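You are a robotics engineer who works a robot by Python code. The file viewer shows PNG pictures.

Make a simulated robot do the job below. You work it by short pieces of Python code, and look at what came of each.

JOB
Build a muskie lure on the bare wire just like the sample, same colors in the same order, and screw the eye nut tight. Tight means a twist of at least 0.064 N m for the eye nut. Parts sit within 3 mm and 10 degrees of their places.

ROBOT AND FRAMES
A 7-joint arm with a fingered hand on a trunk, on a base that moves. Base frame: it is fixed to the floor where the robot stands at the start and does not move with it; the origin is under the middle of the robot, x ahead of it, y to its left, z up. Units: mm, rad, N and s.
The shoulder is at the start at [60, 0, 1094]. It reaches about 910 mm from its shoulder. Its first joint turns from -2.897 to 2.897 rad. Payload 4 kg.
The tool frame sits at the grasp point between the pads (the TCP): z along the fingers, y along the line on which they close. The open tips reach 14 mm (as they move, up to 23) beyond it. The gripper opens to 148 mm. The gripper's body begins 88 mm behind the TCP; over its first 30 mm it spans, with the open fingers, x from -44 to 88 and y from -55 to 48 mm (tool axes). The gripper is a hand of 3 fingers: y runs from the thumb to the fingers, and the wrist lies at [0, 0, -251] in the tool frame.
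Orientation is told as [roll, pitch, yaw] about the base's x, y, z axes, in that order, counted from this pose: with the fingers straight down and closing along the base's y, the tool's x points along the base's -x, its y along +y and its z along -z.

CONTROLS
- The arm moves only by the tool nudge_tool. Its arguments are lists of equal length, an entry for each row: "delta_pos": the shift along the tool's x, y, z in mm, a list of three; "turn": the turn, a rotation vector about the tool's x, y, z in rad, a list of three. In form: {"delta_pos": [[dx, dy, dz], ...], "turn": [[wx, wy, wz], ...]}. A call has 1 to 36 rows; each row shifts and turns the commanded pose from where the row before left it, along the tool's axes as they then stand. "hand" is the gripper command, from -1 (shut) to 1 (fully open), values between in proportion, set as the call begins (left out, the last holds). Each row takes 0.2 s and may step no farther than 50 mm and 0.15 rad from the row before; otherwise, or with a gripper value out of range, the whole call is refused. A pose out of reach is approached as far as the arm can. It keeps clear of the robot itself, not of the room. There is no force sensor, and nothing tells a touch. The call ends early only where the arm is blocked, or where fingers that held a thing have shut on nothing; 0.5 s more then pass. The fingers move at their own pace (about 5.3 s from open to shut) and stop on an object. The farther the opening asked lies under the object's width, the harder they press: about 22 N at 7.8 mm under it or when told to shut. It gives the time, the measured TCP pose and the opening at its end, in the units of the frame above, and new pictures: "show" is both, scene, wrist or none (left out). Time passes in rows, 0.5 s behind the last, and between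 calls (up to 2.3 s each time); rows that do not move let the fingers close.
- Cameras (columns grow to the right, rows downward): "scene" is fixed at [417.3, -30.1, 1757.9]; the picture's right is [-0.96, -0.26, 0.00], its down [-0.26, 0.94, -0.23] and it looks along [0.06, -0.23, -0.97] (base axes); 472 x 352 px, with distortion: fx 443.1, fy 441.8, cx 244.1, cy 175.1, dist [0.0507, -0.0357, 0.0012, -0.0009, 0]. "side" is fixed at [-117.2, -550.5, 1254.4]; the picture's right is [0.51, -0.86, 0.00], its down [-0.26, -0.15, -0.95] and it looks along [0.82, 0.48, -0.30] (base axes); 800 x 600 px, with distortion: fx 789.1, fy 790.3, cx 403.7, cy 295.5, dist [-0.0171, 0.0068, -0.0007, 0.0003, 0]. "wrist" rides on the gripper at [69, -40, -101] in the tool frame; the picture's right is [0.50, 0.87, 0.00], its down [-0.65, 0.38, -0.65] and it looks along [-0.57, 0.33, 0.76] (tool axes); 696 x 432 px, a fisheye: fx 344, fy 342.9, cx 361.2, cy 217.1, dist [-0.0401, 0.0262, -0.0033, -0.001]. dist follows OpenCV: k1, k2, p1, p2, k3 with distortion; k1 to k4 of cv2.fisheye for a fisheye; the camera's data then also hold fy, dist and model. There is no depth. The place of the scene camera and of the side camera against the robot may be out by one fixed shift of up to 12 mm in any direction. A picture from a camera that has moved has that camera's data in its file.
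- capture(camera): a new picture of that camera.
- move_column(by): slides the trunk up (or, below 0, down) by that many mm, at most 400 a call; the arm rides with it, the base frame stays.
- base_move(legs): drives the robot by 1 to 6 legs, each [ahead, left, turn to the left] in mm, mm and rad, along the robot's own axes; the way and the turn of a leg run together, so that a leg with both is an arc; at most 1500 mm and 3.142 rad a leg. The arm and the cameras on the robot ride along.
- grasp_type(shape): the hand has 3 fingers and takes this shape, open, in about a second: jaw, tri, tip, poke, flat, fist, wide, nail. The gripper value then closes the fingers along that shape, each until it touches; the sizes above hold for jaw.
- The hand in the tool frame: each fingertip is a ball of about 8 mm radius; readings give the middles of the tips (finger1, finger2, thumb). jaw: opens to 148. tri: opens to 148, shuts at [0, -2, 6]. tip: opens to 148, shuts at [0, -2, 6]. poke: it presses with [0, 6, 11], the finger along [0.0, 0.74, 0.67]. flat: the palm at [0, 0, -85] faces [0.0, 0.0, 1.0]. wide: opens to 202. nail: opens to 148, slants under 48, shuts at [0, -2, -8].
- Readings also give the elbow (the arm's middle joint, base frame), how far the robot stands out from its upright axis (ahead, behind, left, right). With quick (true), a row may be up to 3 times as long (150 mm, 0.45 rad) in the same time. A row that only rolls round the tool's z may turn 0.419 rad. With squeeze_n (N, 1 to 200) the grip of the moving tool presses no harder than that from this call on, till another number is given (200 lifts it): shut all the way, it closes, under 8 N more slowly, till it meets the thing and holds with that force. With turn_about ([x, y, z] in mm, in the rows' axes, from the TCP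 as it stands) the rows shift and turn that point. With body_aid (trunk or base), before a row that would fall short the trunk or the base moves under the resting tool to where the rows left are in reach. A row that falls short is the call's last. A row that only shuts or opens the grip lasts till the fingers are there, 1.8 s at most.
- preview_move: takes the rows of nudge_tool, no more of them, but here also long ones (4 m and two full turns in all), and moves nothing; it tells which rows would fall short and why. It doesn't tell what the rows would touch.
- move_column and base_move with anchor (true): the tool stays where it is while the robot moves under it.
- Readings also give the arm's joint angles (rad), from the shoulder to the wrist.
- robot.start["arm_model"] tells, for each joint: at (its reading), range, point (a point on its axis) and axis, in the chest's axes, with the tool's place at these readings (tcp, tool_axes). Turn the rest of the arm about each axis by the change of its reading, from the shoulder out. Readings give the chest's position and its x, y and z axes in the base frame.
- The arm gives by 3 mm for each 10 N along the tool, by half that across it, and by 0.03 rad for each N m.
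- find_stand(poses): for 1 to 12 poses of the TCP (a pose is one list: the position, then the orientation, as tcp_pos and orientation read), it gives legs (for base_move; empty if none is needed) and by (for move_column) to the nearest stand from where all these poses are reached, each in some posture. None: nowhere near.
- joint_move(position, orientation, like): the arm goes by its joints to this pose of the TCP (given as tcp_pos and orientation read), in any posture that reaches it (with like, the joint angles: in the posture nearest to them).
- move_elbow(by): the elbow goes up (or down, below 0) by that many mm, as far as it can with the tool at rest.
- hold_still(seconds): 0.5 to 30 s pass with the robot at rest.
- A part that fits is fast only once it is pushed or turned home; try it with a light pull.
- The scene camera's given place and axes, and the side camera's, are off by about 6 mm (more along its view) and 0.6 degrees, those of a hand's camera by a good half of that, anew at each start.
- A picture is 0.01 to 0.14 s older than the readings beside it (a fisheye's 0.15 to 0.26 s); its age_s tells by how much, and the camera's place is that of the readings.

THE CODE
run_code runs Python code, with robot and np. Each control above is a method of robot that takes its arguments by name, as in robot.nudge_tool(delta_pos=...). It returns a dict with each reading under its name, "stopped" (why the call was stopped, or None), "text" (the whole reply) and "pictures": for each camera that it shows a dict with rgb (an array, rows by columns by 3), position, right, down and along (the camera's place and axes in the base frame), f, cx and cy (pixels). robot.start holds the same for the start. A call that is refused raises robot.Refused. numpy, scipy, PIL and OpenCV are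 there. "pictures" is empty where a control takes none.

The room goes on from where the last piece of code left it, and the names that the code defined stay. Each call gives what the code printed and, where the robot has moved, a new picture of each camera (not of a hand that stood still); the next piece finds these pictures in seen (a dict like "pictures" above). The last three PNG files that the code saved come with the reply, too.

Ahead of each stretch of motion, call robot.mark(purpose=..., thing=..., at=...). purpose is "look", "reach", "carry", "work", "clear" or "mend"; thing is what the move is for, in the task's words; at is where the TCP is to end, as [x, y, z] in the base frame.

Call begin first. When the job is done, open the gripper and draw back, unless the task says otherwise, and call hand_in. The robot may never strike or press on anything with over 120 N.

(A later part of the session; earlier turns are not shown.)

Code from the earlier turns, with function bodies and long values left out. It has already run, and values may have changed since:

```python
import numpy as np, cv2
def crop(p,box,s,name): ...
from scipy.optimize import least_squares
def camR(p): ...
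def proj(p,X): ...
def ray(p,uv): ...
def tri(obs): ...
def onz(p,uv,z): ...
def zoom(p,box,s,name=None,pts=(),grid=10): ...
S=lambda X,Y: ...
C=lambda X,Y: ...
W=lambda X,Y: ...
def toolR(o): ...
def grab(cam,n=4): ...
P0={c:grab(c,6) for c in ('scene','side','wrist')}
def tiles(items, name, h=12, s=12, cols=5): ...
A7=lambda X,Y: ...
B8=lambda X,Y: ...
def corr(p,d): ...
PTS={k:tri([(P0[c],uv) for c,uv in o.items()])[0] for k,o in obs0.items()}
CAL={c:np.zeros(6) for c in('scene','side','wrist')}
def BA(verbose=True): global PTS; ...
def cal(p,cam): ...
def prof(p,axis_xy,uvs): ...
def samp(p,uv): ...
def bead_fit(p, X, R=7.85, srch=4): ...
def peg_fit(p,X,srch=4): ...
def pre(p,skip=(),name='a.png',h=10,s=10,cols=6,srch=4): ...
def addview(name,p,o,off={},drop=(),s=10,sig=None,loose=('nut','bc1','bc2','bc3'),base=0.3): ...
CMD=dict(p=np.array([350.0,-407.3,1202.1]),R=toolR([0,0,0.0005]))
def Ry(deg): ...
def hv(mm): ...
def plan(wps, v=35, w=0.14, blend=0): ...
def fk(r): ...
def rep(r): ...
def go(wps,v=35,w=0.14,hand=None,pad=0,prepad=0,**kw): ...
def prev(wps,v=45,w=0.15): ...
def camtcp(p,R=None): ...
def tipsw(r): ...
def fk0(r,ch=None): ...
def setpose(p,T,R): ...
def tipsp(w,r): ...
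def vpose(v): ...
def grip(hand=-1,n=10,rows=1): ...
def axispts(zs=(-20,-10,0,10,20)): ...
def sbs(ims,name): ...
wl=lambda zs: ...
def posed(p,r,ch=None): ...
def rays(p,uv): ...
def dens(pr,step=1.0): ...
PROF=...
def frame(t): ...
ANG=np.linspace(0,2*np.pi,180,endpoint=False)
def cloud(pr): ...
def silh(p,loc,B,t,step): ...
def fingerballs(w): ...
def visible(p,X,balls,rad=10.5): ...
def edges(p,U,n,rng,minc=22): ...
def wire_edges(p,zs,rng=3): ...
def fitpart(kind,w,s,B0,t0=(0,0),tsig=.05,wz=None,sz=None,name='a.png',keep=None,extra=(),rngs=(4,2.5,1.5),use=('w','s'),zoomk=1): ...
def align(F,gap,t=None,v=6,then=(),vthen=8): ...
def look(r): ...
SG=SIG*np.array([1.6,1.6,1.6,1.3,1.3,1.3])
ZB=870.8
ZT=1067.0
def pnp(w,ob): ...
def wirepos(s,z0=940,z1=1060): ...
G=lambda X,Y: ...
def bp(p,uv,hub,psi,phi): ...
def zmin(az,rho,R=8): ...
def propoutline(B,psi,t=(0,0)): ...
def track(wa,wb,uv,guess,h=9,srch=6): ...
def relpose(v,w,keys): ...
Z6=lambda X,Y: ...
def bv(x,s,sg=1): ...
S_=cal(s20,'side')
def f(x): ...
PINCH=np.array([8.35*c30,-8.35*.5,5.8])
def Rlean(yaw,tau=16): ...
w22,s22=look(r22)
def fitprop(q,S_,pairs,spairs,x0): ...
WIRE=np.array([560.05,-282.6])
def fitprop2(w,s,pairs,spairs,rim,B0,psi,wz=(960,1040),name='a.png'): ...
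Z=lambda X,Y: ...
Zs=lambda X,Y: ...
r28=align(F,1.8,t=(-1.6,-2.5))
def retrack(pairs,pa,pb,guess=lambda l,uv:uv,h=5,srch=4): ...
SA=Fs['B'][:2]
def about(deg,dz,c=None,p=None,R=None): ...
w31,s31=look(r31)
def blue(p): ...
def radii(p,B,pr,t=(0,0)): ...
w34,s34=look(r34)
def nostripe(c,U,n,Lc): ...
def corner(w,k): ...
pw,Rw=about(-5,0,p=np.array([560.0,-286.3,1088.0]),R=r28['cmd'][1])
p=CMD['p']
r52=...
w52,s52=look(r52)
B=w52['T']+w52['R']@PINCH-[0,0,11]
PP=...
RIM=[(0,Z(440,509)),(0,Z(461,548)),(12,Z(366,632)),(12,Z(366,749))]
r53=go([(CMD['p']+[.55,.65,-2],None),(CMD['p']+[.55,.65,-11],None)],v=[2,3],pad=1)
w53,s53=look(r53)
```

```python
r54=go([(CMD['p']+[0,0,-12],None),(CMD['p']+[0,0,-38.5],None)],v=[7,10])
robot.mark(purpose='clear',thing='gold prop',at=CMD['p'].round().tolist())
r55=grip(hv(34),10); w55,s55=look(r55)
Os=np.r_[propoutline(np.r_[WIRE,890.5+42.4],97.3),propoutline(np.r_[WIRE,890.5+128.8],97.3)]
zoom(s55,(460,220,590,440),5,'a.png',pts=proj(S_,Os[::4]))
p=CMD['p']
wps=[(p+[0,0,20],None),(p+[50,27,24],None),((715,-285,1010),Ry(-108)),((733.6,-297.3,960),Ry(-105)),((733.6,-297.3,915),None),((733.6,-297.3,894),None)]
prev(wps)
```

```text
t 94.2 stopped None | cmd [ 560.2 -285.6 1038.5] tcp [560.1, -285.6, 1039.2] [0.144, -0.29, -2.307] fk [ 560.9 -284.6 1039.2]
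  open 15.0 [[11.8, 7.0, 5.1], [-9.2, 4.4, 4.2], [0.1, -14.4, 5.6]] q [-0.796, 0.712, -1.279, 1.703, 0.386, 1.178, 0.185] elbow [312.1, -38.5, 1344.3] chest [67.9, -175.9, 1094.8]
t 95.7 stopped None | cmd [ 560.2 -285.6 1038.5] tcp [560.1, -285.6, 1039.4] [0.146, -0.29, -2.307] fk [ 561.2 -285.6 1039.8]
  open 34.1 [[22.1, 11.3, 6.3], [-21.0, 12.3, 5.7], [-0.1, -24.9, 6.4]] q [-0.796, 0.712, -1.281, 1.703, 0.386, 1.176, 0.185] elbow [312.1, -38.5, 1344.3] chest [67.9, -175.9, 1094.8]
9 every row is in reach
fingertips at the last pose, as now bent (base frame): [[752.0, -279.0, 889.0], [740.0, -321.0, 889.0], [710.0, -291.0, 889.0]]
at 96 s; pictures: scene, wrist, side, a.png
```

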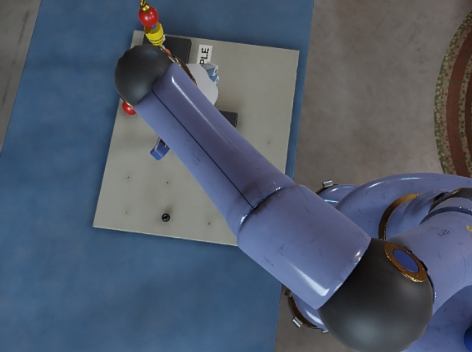

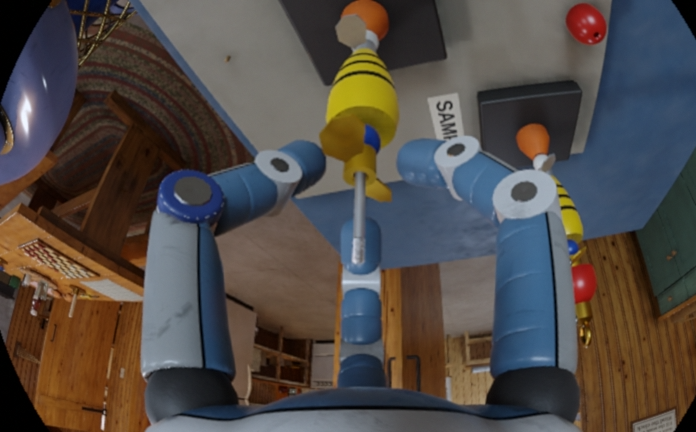

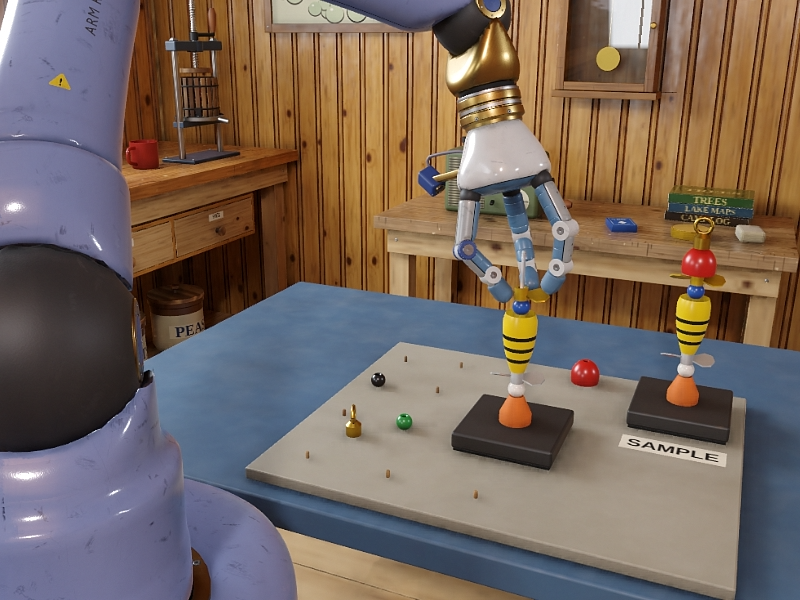

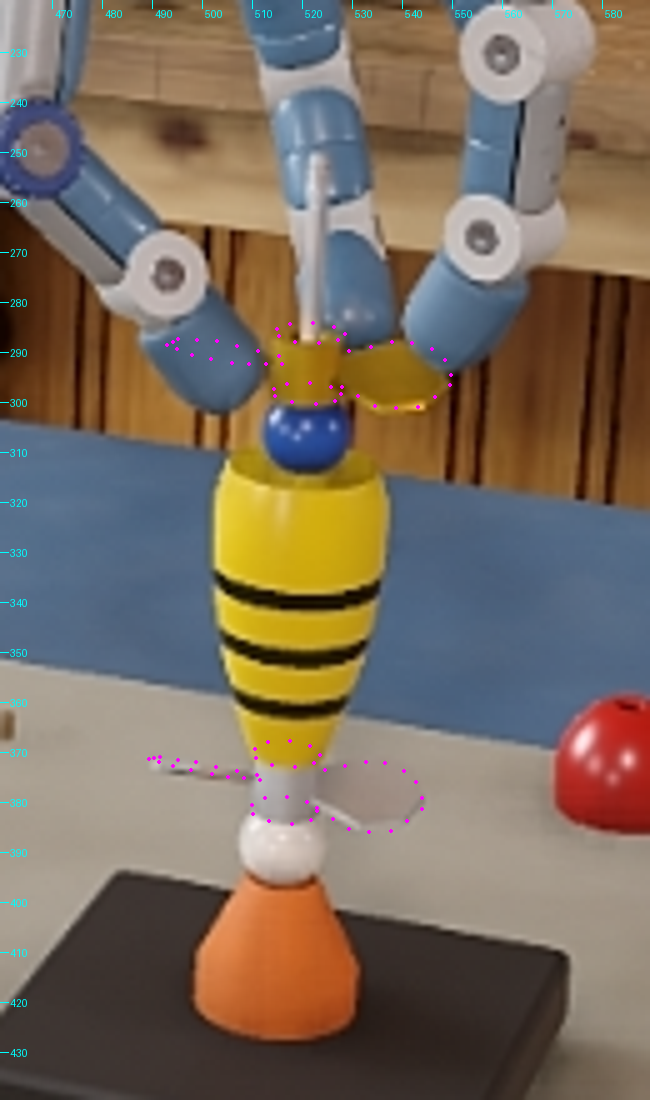

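```python
robot.mark(purpose='reach',thing='red head',at=[734,-298,888])
r56=go(wps,v=[16,25,35,35,28,14],hand=hv(47),pad=2); w56,s56=look(r56); print(w56['T'])
o56=pre(w56,srch=6,h=20,s=5,cols=6,skip=('otop','white','wbot','stop','ytop','gtop','blue'),name='b.png')
F=fitpart('head',w56,P0['side'],np.r_[PTS['rtop'][:2],ZB],tsig=.005)
```

```text
t 98.8 stopped None | cmd [ 733.6 -297.3  894. ] tcp [734.2, -298.4, 895.7] [0.002, 0.002, -1.83] fk [ 734.3 -298.   896.8]
  open 47.6 [[27.6, 16.2, 6.2], [-26.4, 14.6, 6.1], [0.4, -32.3, 5.8]] q [-0.127, 1.141, -0.791, 0.953, 0.742, 1.285, -0.26] elbow [447.5, -162.1, 1208.5] chest [67.9, -175.9, 1094.9]
[ 733.63350438 -298.93602771  896.2969621 ]
n {'w': 98, 's': 64} base [ 735.29 -300.47  870.66] +- [0.98 0.35 0.44] tilt deg [-2.2  5.5] +- [0.5 0.7] bias [ 0.28 -0.37]
  tcp [ 733.37 -298.65  895.72] base-tcp [  1.92  -1.83 -25.07] wire [ 560.05 -282.6 ] wire-base [-175.24   17.87] gap -196.3
at 99 s; pictures: scene, wrist, side, b.png, a.png
```

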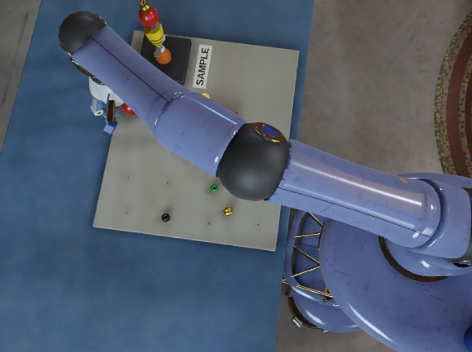

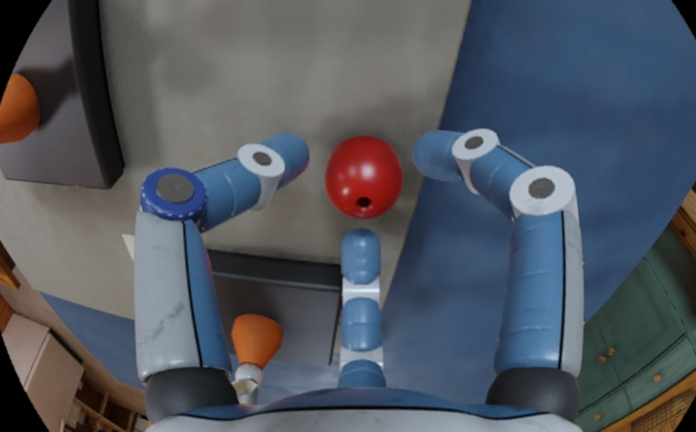

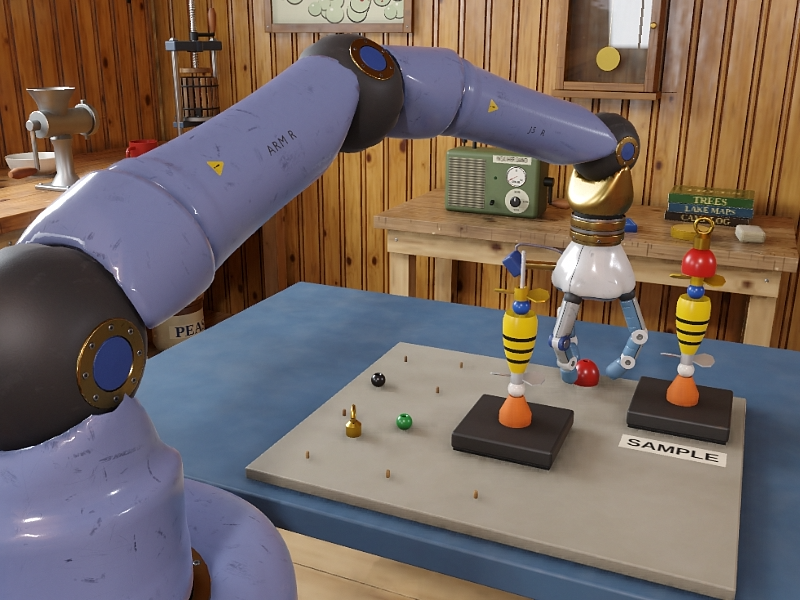

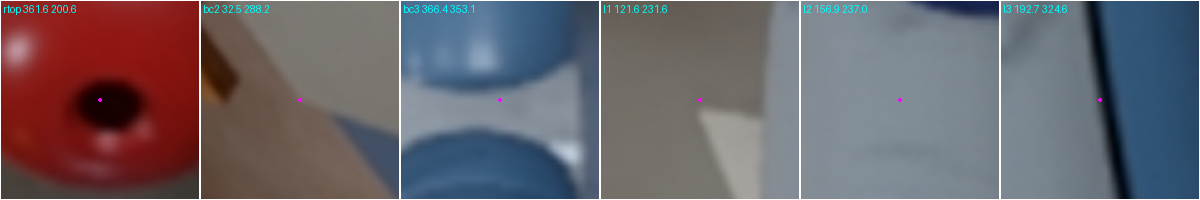

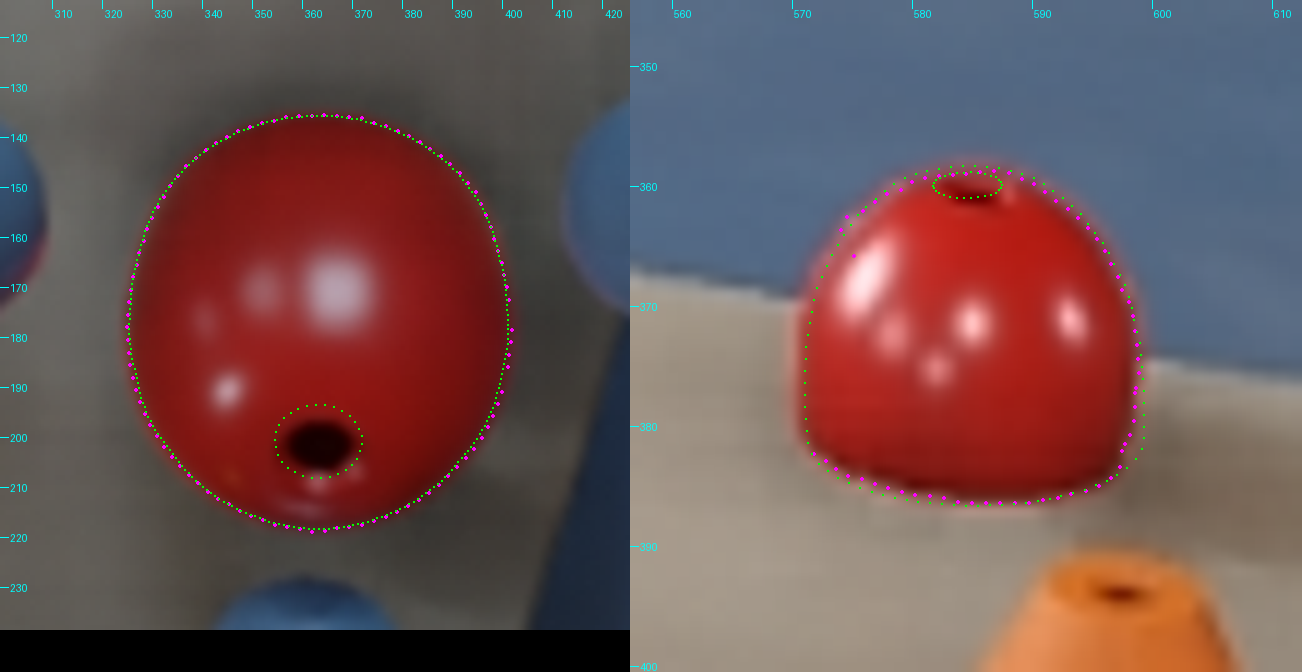

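```python
zs=np.array([0,4,8,12,16,19,22,24,26.]); r0=np.array([16,16.2,16.2,15.7,14.5,13,10.8,8.6,5.5])
S0=cal(P0['side'],'side'); hole=np.array([363.4,202.5])
x=np.r_[r0,734.5,-298.6,np.zeros(6)]
for it in range(3):
    cs=lambda x:[corr(w56,CAL['wrist']+x[11:17]),S0]
    EE=[]
    for p_ in cs(x):
        U,n,Lc=silh(p_,cloud(dens(np.c_[x[:9],zs],1)),np.r_[x[9:11],ZB],(0,0),1.5); e,ok=edges(p_,U,n,2.5); EE.append((e[ok],n[ok],Lc[ok]))
    def f(x):
        r=[]
        for p_,(e,n,Lc) in zip(cs(x),EE):
            L=Lc.copy(); L[:,:2]*=(np.interp(L[:,2],zs,x[:9])/np.hypot(L[:,0],L[:,1]))[:,None]
            r.append(((proj(p_,np.r_[x[9:11],ZB]+L)-e)*n).sum(1)/.4)
        r+=[(proj(cs(x)[0],np.r_[x[9:11],ZB+26])[0]-hole)/.3,(proj(cs(x)[0],PTS['l1'])[0]-o56['l1']-np.array([-4,6])/5)/.4,(x[:9]-r0)/.5,x[11:17]/SG]
        return np.concatenate(r)
    x=least_squares(f,x,x_scale='jac').x
print(x.round(2),np.sqrt((f(x)**2).mean())); PROF['head']=list(zip(x[:9],zs)); T,R=camtcp(corr(w56,x[11:17])); dH=np.r_[x[9:11],ZB+17.3]-T; print(T,dH)
F=fitpart('head',w56,P0['side'],np.r_[x[9:11],ZB],extra=[('w',(0,0,26),hole,.2)])
```

```text
[ 1.5460e+01  1.5770e+01  1.6060e+01  1.5760e+01  1.4740e+01  1.3120e+01
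  1.1060e+01  8.8800e+00  5.2000e+00  7.3391e+02 -2.9980e+02 -9.0000e-01
 -4.1000e-01  2.7200e+00  0.0000e+00 -0.0000e+00 -0.0000e+00] 0.9099308455204763
[ 732.82659176 -300.53087865  893.8582874 ] [ 1.08116245  0.72916771 -5.7582874 ]
n {'w': 97, 's': 62} base [ 734.73 -299.4   870.77] +- [1.05 0.35 0.47] tilt deg [-0.8  0.6] +- [0.3 0.4] bias [0.4  0.03]
  tcp [ 733.23 -299.03  895.33] base-tcp [  1.5   -0.37 -24.56] wire [ 560.05 -282.6 ] wire-base [-174.68   16.8 ] gap -196.2
at 99 s; pictures: a.png
```

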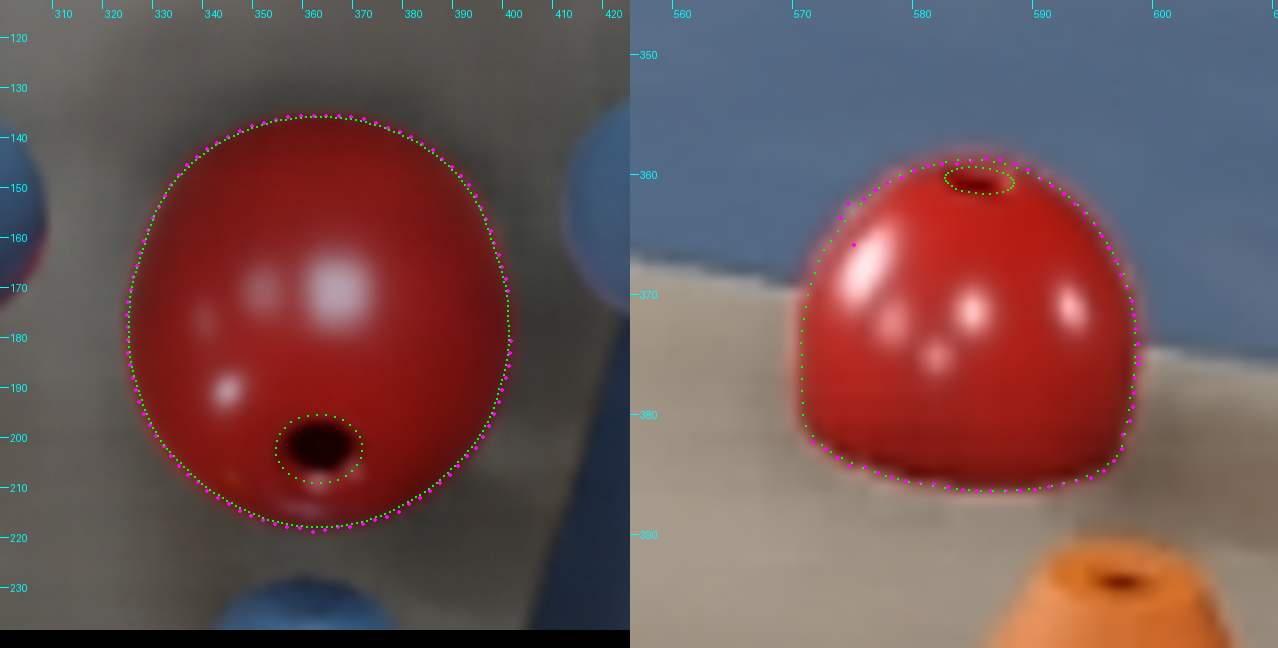

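```python
r57=go([(CMD['p']+[1.1,-.4,-7.7],None)],v=8,pad=2); w57,s57=look(r57)
r58=grip(-1,7.5); w58,s58=look(r58)
sbs([zoom(w57,(300,125,420,255),4,pts=axispts((-8.7,17.3))),zoom(w58,(300,125,420,255),4,pts=axispts((-8.7,17.3))),zoom(s58,(550,335,620,405),7)],'a.png')
```

```text
t 99.5 stopped None | cmd [ 734.7 -297.7  886.3] tcp [733.7, -299.5, 887.2] [0.002, 0.0, -1.83] fk [ 734.6 -298.5  887.3]
  open 47.7 [[27.6, 16.2, 6.2], [-26.4, 14.6, 6.1], [0.4, -32.3, 5.8]] q [-0.124, 1.155, -0.784, 0.953, 0.744, 1.271, -0.262] elbow [444.5, -162.3, 1206.9] chest [67.9, -175.9, 1094.9]
t 101.2 stopped None | cmd [ 734.7 -297.7  886.3] tcp [733.8, -299.4, 887.1] [0.002, 0.0, -1.83] fk [ 734.6 -298.5  887.2]
  open 29.3 [[20.2, 10.8, 5.7], [-19.1, 9.9, 4.1], [-0.2, -20.9, 4.6]] q [-0.124, 1.155, -0.784, 0.953, 0.744, 1.271, -0.262] elbow [444.5, -162.3, 1206.9] chest [67.9, -175.9, 1094.9]
at 101 s; pictures: scene, wrist, side, a.png
```

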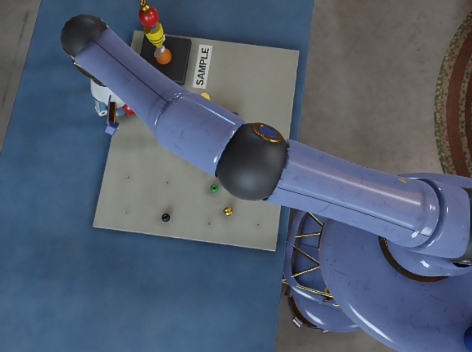

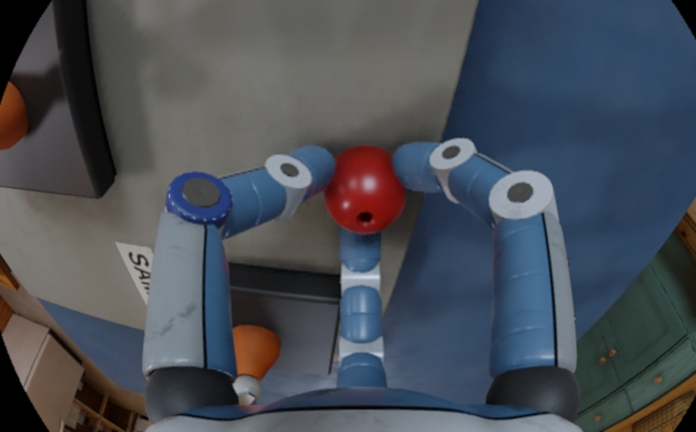

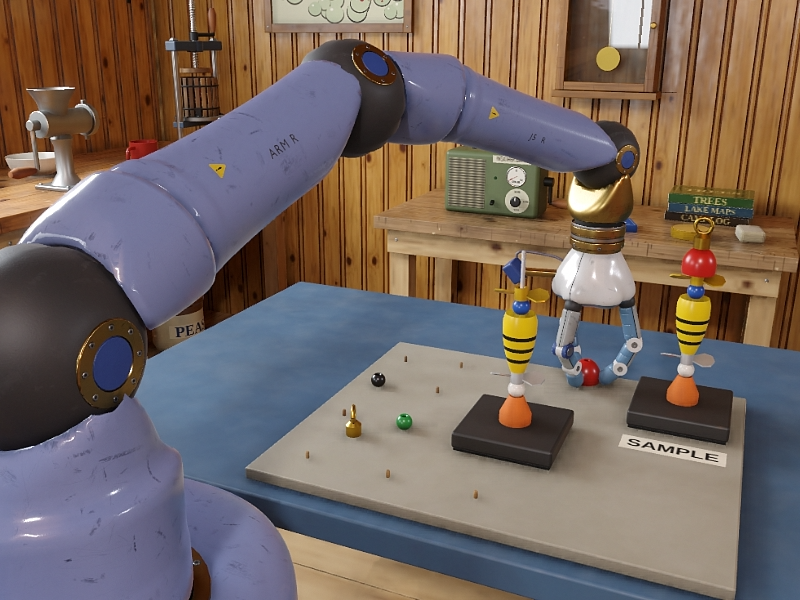

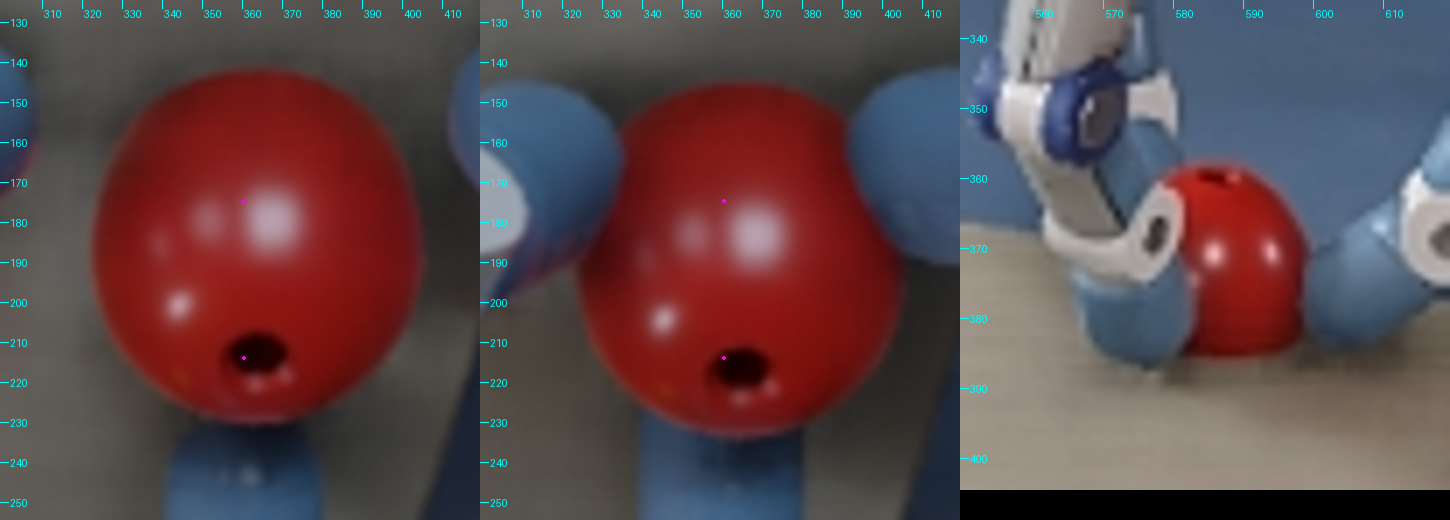

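```python
robot.mark(purpose='carry',thing='red head',at=[559,-281,1049])
p=CMD['p']
r59=go([(p+[0,0,15],None),((680,-290,1065),Ry(-114)),((640,-286,1099),Ry(-118)),((569,-281,1099),Ry(-120)),((559.0,-280.6,1087),None)],v=[10,42,32,27,9],pad=2)
w59,s59=look(r59)
hole,m=track(w56,w59,hole,(364.5,217.5),h=8,srch=5); print(hole,m)
F=fitpart('head',w59,s59,w59['T']+[1.5,-1,-16],wz=(1034,1042),sz=(1040,1058),extra=[('w',(0,0,26),hole,.25)],zoomk=1.2)
```

```text
t 104.4 stopped None | cmd [ 559.  -280.6 1087. ] tcp [558.6, -280.4, 1088.3] [0.004, 0.003, -2.099] fk [ 560.1 -279.  1088.9]
  open 29.3 [[20.2, 10.8, 5.7], [-17.8, 9.9, 4.5], [-0.2, -20.9, 4.6]] q [-0.604, 0.483, -1.148, 1.63, 0.456, 1.321, -0.089] elbow [284.8, -105.4, 1386.4] chest [67.8, -175.9, 1094.8]
[365.3 216.9] 0.9639758467674255
n {'w': 71, 's': 56} base [ 560.72 -281.31 1072.3 ] +- [0.31 0.22 0.11] tilt deg [-0.2  1.6] +- [0.4 0.5] bias [0.8  0.01]
  tcp [ 558.9  -280.26 1088.25] base-tcp [  1.82  -1.05 -15.95] wire [ 560.09 -282.71] wire-base [-0.63 -1.4 ] gap 5.3
at 104 s; pictures: scene, wrist, side, a.png
```

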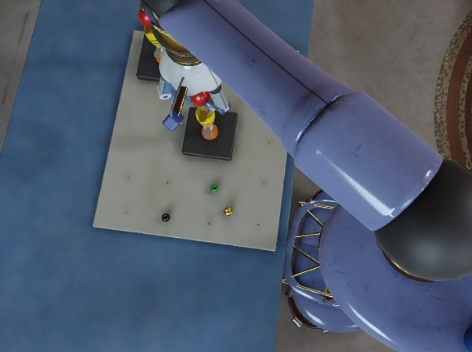

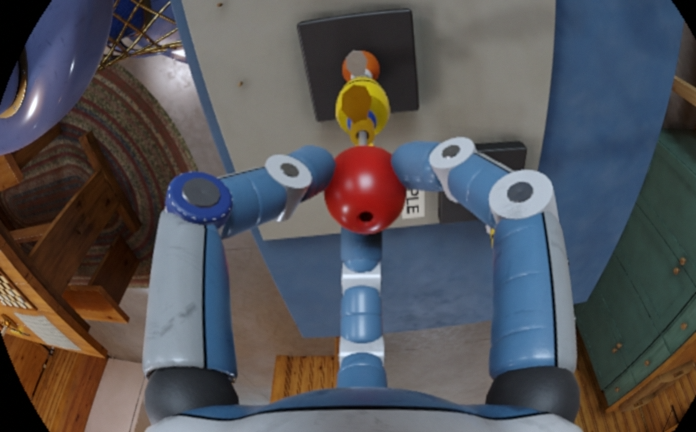

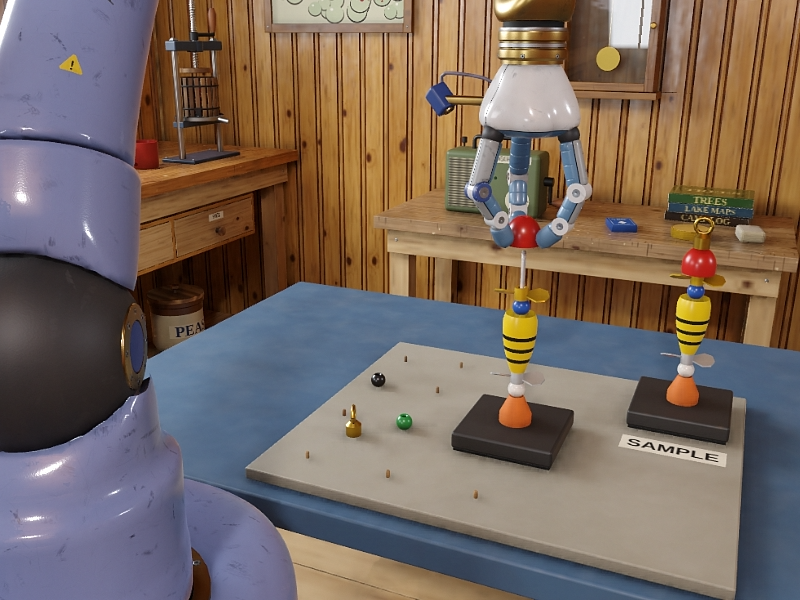

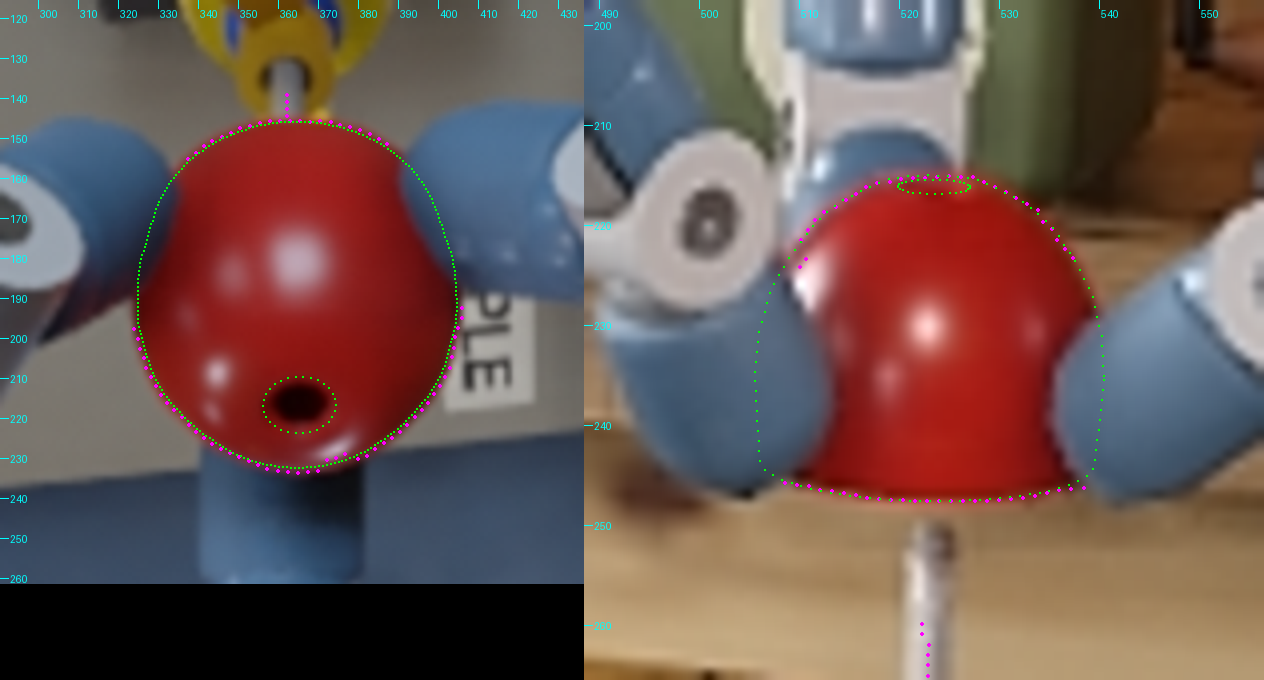

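```python
F['d']=np.array([-.6,-1.15])
r60=align(F,2.3,t=(0,.8),v=3,then=[10],vthen=3.3); w60,s60=look(r60)
h2,m=track(w59,w60,hole,hole,h=8,srch=5); print(h2,m)
F=fitpart('head',w60,s60,np.r_[WIRE,ZT-8],sz=(1036,1050),extra=[('w',(0,0,26),h2,.25)],zoomk=1.2)
```

```text
t 106.0 stopped None | cmd [ 558.4 -282.  1074. ] tcp [559.5, -281.7, 1074.5] [-0.009, 0.009, -2.098] fk [ 558.2 -281.2 1074.5]
  open 29.3 [[20.2, 10.8, 5.7], [-17.9, 10.8, 5.3], [-0.2, -20.9, 4.6]] q [-0.579, 0.496, -1.127, 1.655, 0.473, 1.3, -0.11] elbow [290.5, -107.6, 1383.4] chest [68.0, -175.9, 1094.8]
[365.5 216.9] 0.9969819188117981
n {'w': 72, 's': 55} base [ 559.88 -283.43 1059.23] +- [1.   0.42 0.27] tilt deg [0.  1.2] +- [0.3 0.5] bias [ 0.64 -0.08]
  tcp [ 558.05 -283.1  1074.46] base-tcp [  1.82  -0.33 -15.23] wire [ 560.13 -282.84] wire-base [0.25 0.59] gap -7.8
at 106 s; pictures: scene, wrist, side, a.png
```

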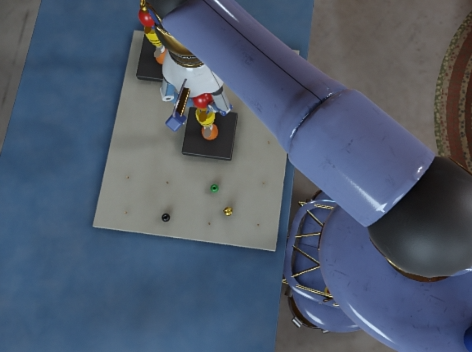

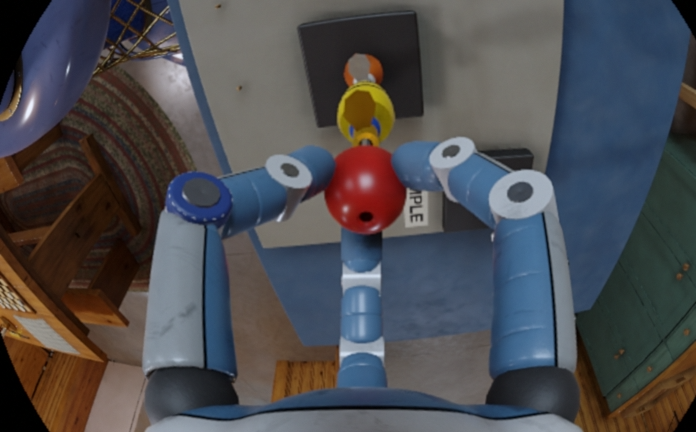

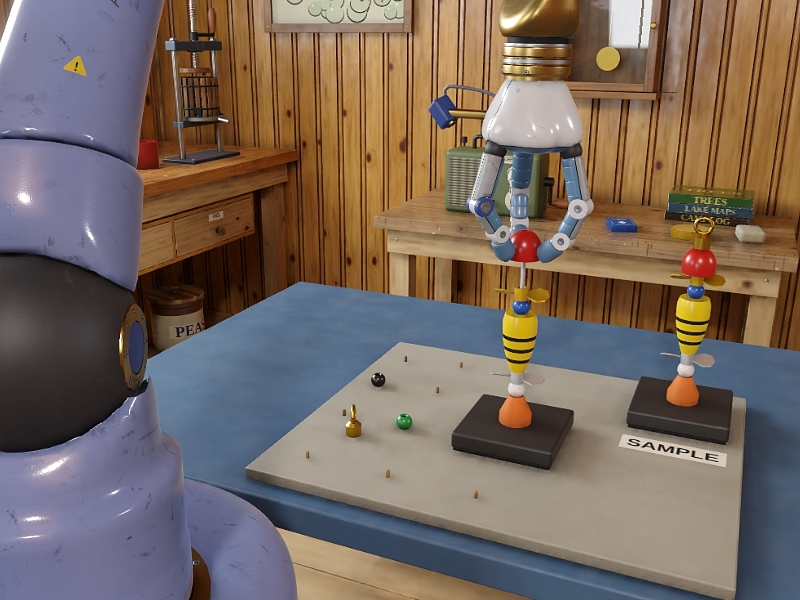

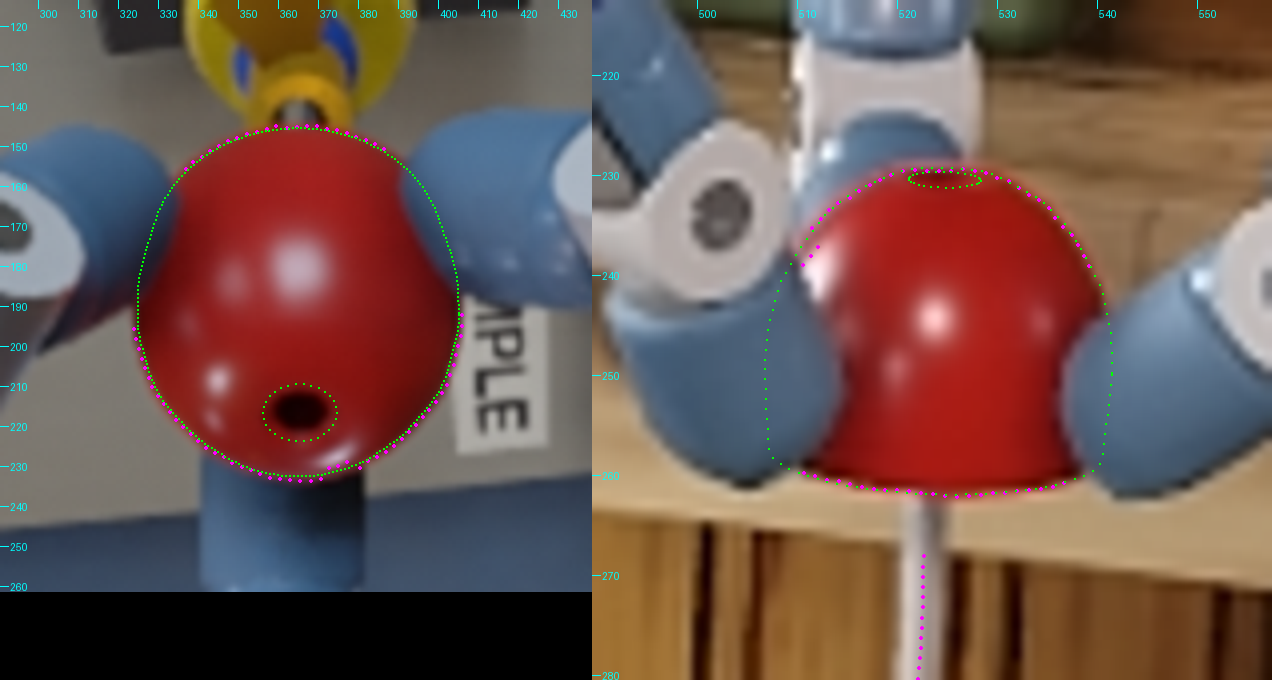

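```python
r61=go([(CMD['p']+[0,.4,-26],None)],v=7)
robot.mark(purpose='clear',thing='red head',at=CMD['p'].round().tolist())
r62=grip(hv(44),10); w62,s62=look(r62)
sbs([zoom(s62,(470,225,580,335),6,pts=proj(S_,Os[::4])),zoom(w62,(320,170,400,260),8)],'a.png')
def nutoutline(B,psi,t=(0,0),Rr=8.3,zc=23.5):
    a=ANG[::5]; e=np.array([np.cos(np.radians(psi)),np.sin(np.radians(psi)),0])
    ring=np.outer(Rr*np.cos(a),e)+np.outer(zc+Rr*np.sin(a),[0,0,1])
    return B+np.r_[ring,cloud([(7.9,0)])[::6],cloud([(7.9,10.5)])[::6]]@frame(t).T
NB=np.r_[PTS['nut'][:2],ZB]; On=nutoutline(NB,36)
ims=[]
for w in (w22,w34):
    q=cal(w,'wrist'); c=proj(q,NB+[0,0,15])[0]; ims.append(zoom(w,(c[0]-30,c[1]-35,c[0]+30,c[1]+35),9,pts=proj(q,On)))
ims.append(zoom(P0['side'],(340,398,368,443),14,pts=proj(S_,On))); sbs(ims,'b.png')
On2=nutoutline(np.r_[SA,1057.3],97.3)
sbs([zoom(P0['side'],(680,210,725,260),14,pts=proj(S_,On2)),zoom(w31,(335,315,380,370),14)],'c.png')
```

```text
t 107.2 stopped None | cmd [ 558.4 -281.6 1048. ] tcp [558.8, -281.7, 1049.6] [-0.009, 0.009, -2.098] fk [ 558.6 -281.5 1050.2]
  open 28.7 [[20.2, 10.8, 5.7], [-19.0, 10.0, 5.4], [-0.2, -20.9, 4.6]] q [-0.564, 0.517, -1.1, 1.703, 0.497, 1.236, -0.131] elbow [297.4, -106.9, 1380.2] chest [67.9, -175.8, 1094.8]
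t 108.5 stopped None | cmd [ 558.4 -281.6 1048. ] tcp [558.7, -281.7, 1049.8] [-0.009, 0.009, -2.098] fk [ 558.6 -281.6 1050.4]
  open 44.1 [[27.1, 15.0, 5.8], [-25.4, 14.3, 5.5], [-0.4, -29.9, 5.6]] q [-0.565, 0.517, -1.101, 1.703, 0.497, 1.236, -0.131] elbow [297.0, -103.9, 1379.4] chest [67.9, -175.9, 1094.8]
at 109 s; pictures: scene, wrist, side, a.png, b.png, c.png
```

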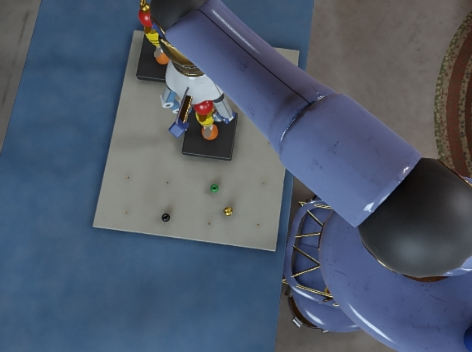

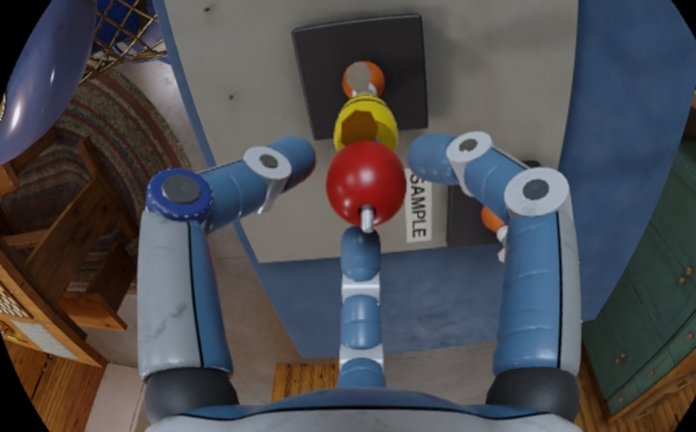

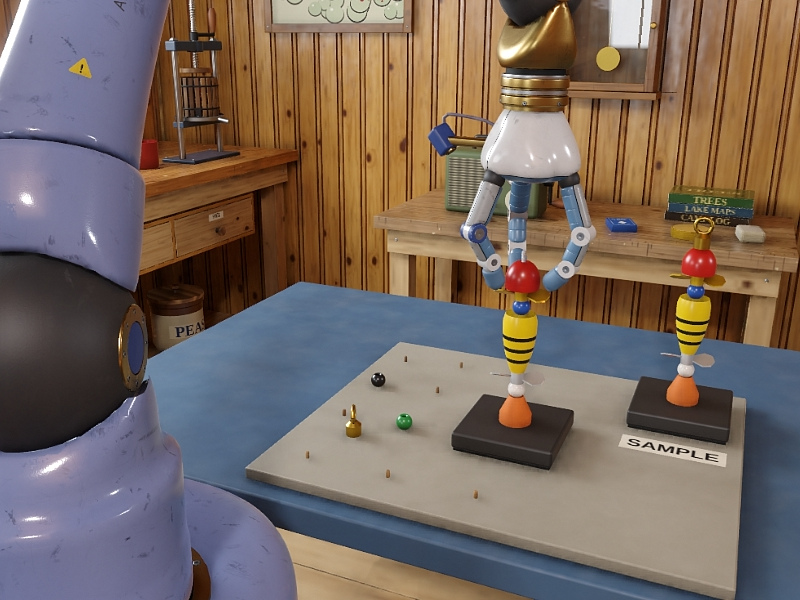

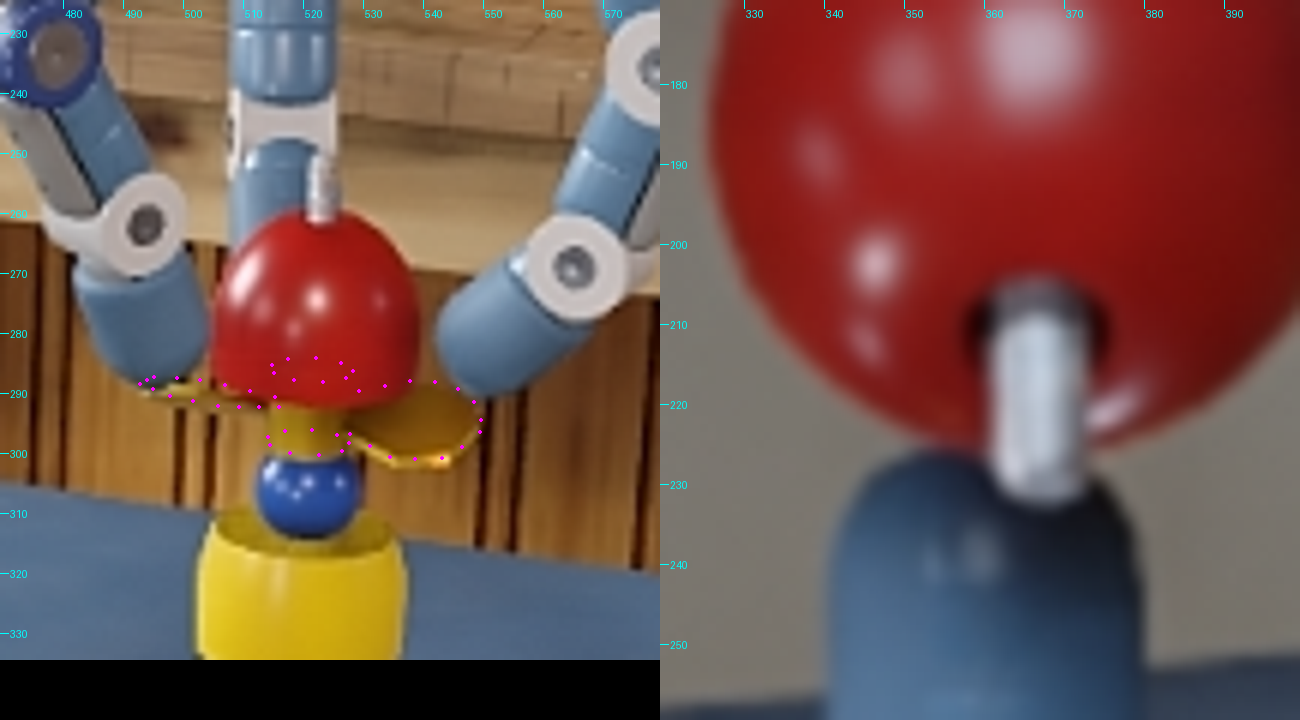

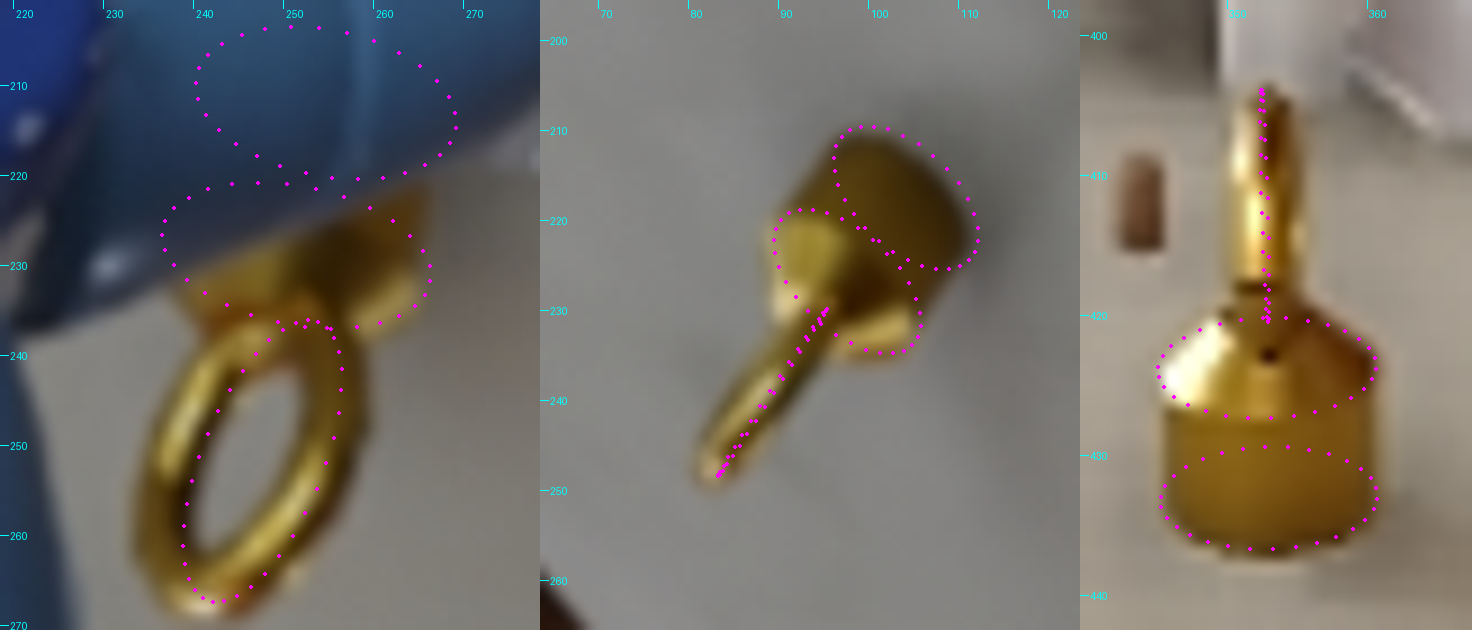

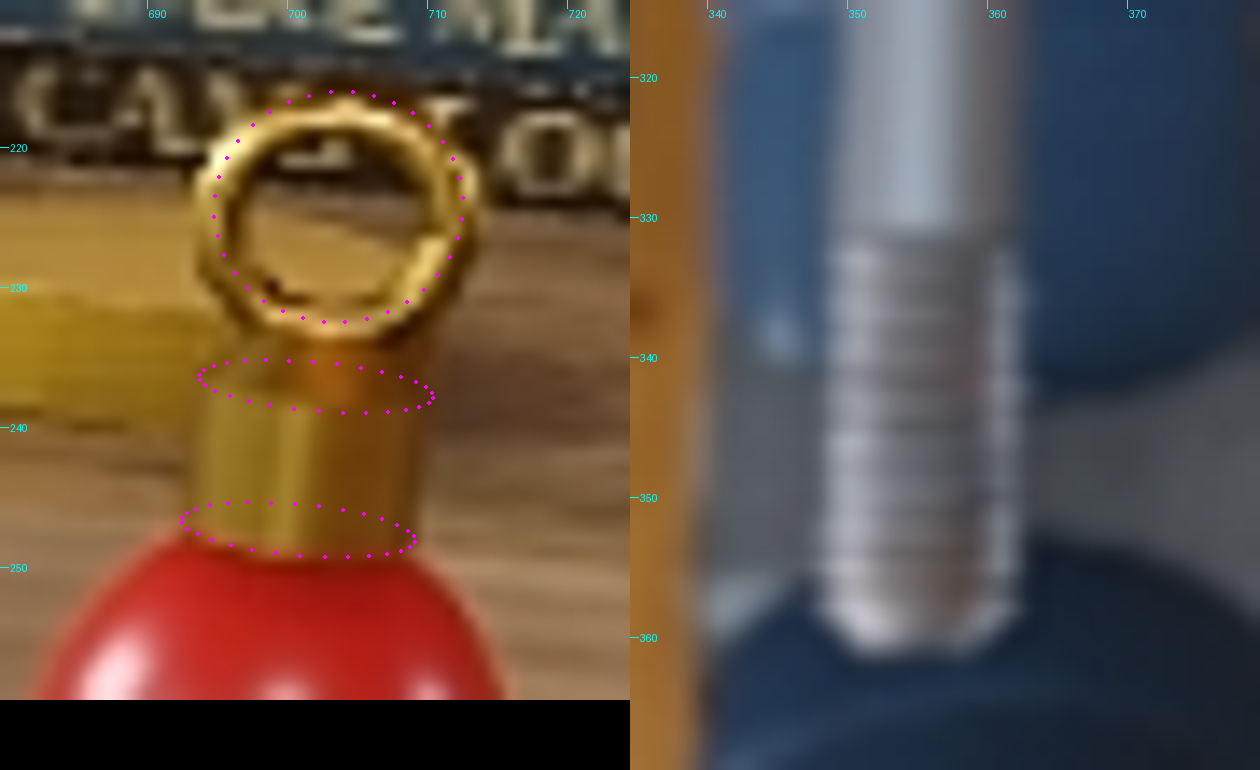

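```python
PROF['nut']=[(7.7,0),(7.7,10.5),(3,15.5)]
def nutoutline(B,psi,t=(0,0),Rr=8.1,zc=23.1):
    a=ANG[::5]; e=np.array([np.cos(np.radians(psi)),np.sin(np.radians(psi)),0])
    ring=np.outer(Rr*np.cos(a),e)+np.outer(zc+Rr*np.sin(a),[0,0,1])
    return B+np.r_[ring,cloud([(7.7,0)])[::6],cloud([(7.7,10.5)])[::6]]@frame(t).T
p=CMD['p']
wps=[(p+[0,0,42],None),((520,-215,1085),Ry(-88)),((487,-143,990),Ry(-40)),((484.8,-138.2,935),Ry(-23)),((484.8,-138.2,897),None)]
prev(wps)
robot.mark(purpose='reach',thing='eye nut',at=[485,-139,887])
r63=go(wps,v=[22,35,35,30,15],hand=hv(30),pad=2); w63,s63=look(r63); print(w63['T'])
o63=pre(w63,srch=6,h=24,s=5,cols=5,skip=('otop','white','wbot','stop','ytop','gtop','blue','rtop'),name='b.png')
On=nutoutline(NB,37)
sbs([zoom(w63,(300,125,420,255),6,pts=proj(cal(w63,'wrist'),On)),zoom(s63,(318,380,390,450),10,pts=proj(S_,On))],'a.png')
```

```text
15 every row is in reach
fingertips at the last pose, as now bent (base frame): [[467.0, -114.0, 891.0], [514.0, -135.0, 891.0], [474.0, -166.0, 891.0]]
t 112.6 stopped None | cmd [ 484.8 -138.2  897. ] tcp [486.2, -138.3, 897.5] [0.001, -0.006, -0.401] fk [ 486.6 -139.5  897.6]
  open 29.6 [[18.8, 10.7, 5.4], [-20.5, 10.0, 5.9], [-0.4, -22.9, 6.1]] q [-0.667, 0.428, -0.646, 2.204, 0.435, 0.63, -1.461] elbow [270.8, -91.8, 1388.4] chest [67.9, -176.5, 1094.8]
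[ 486.00451986 -139.57801383  897.55985955]
at 113 s; pictures: scene, wrist, side, b.png, a.png
```

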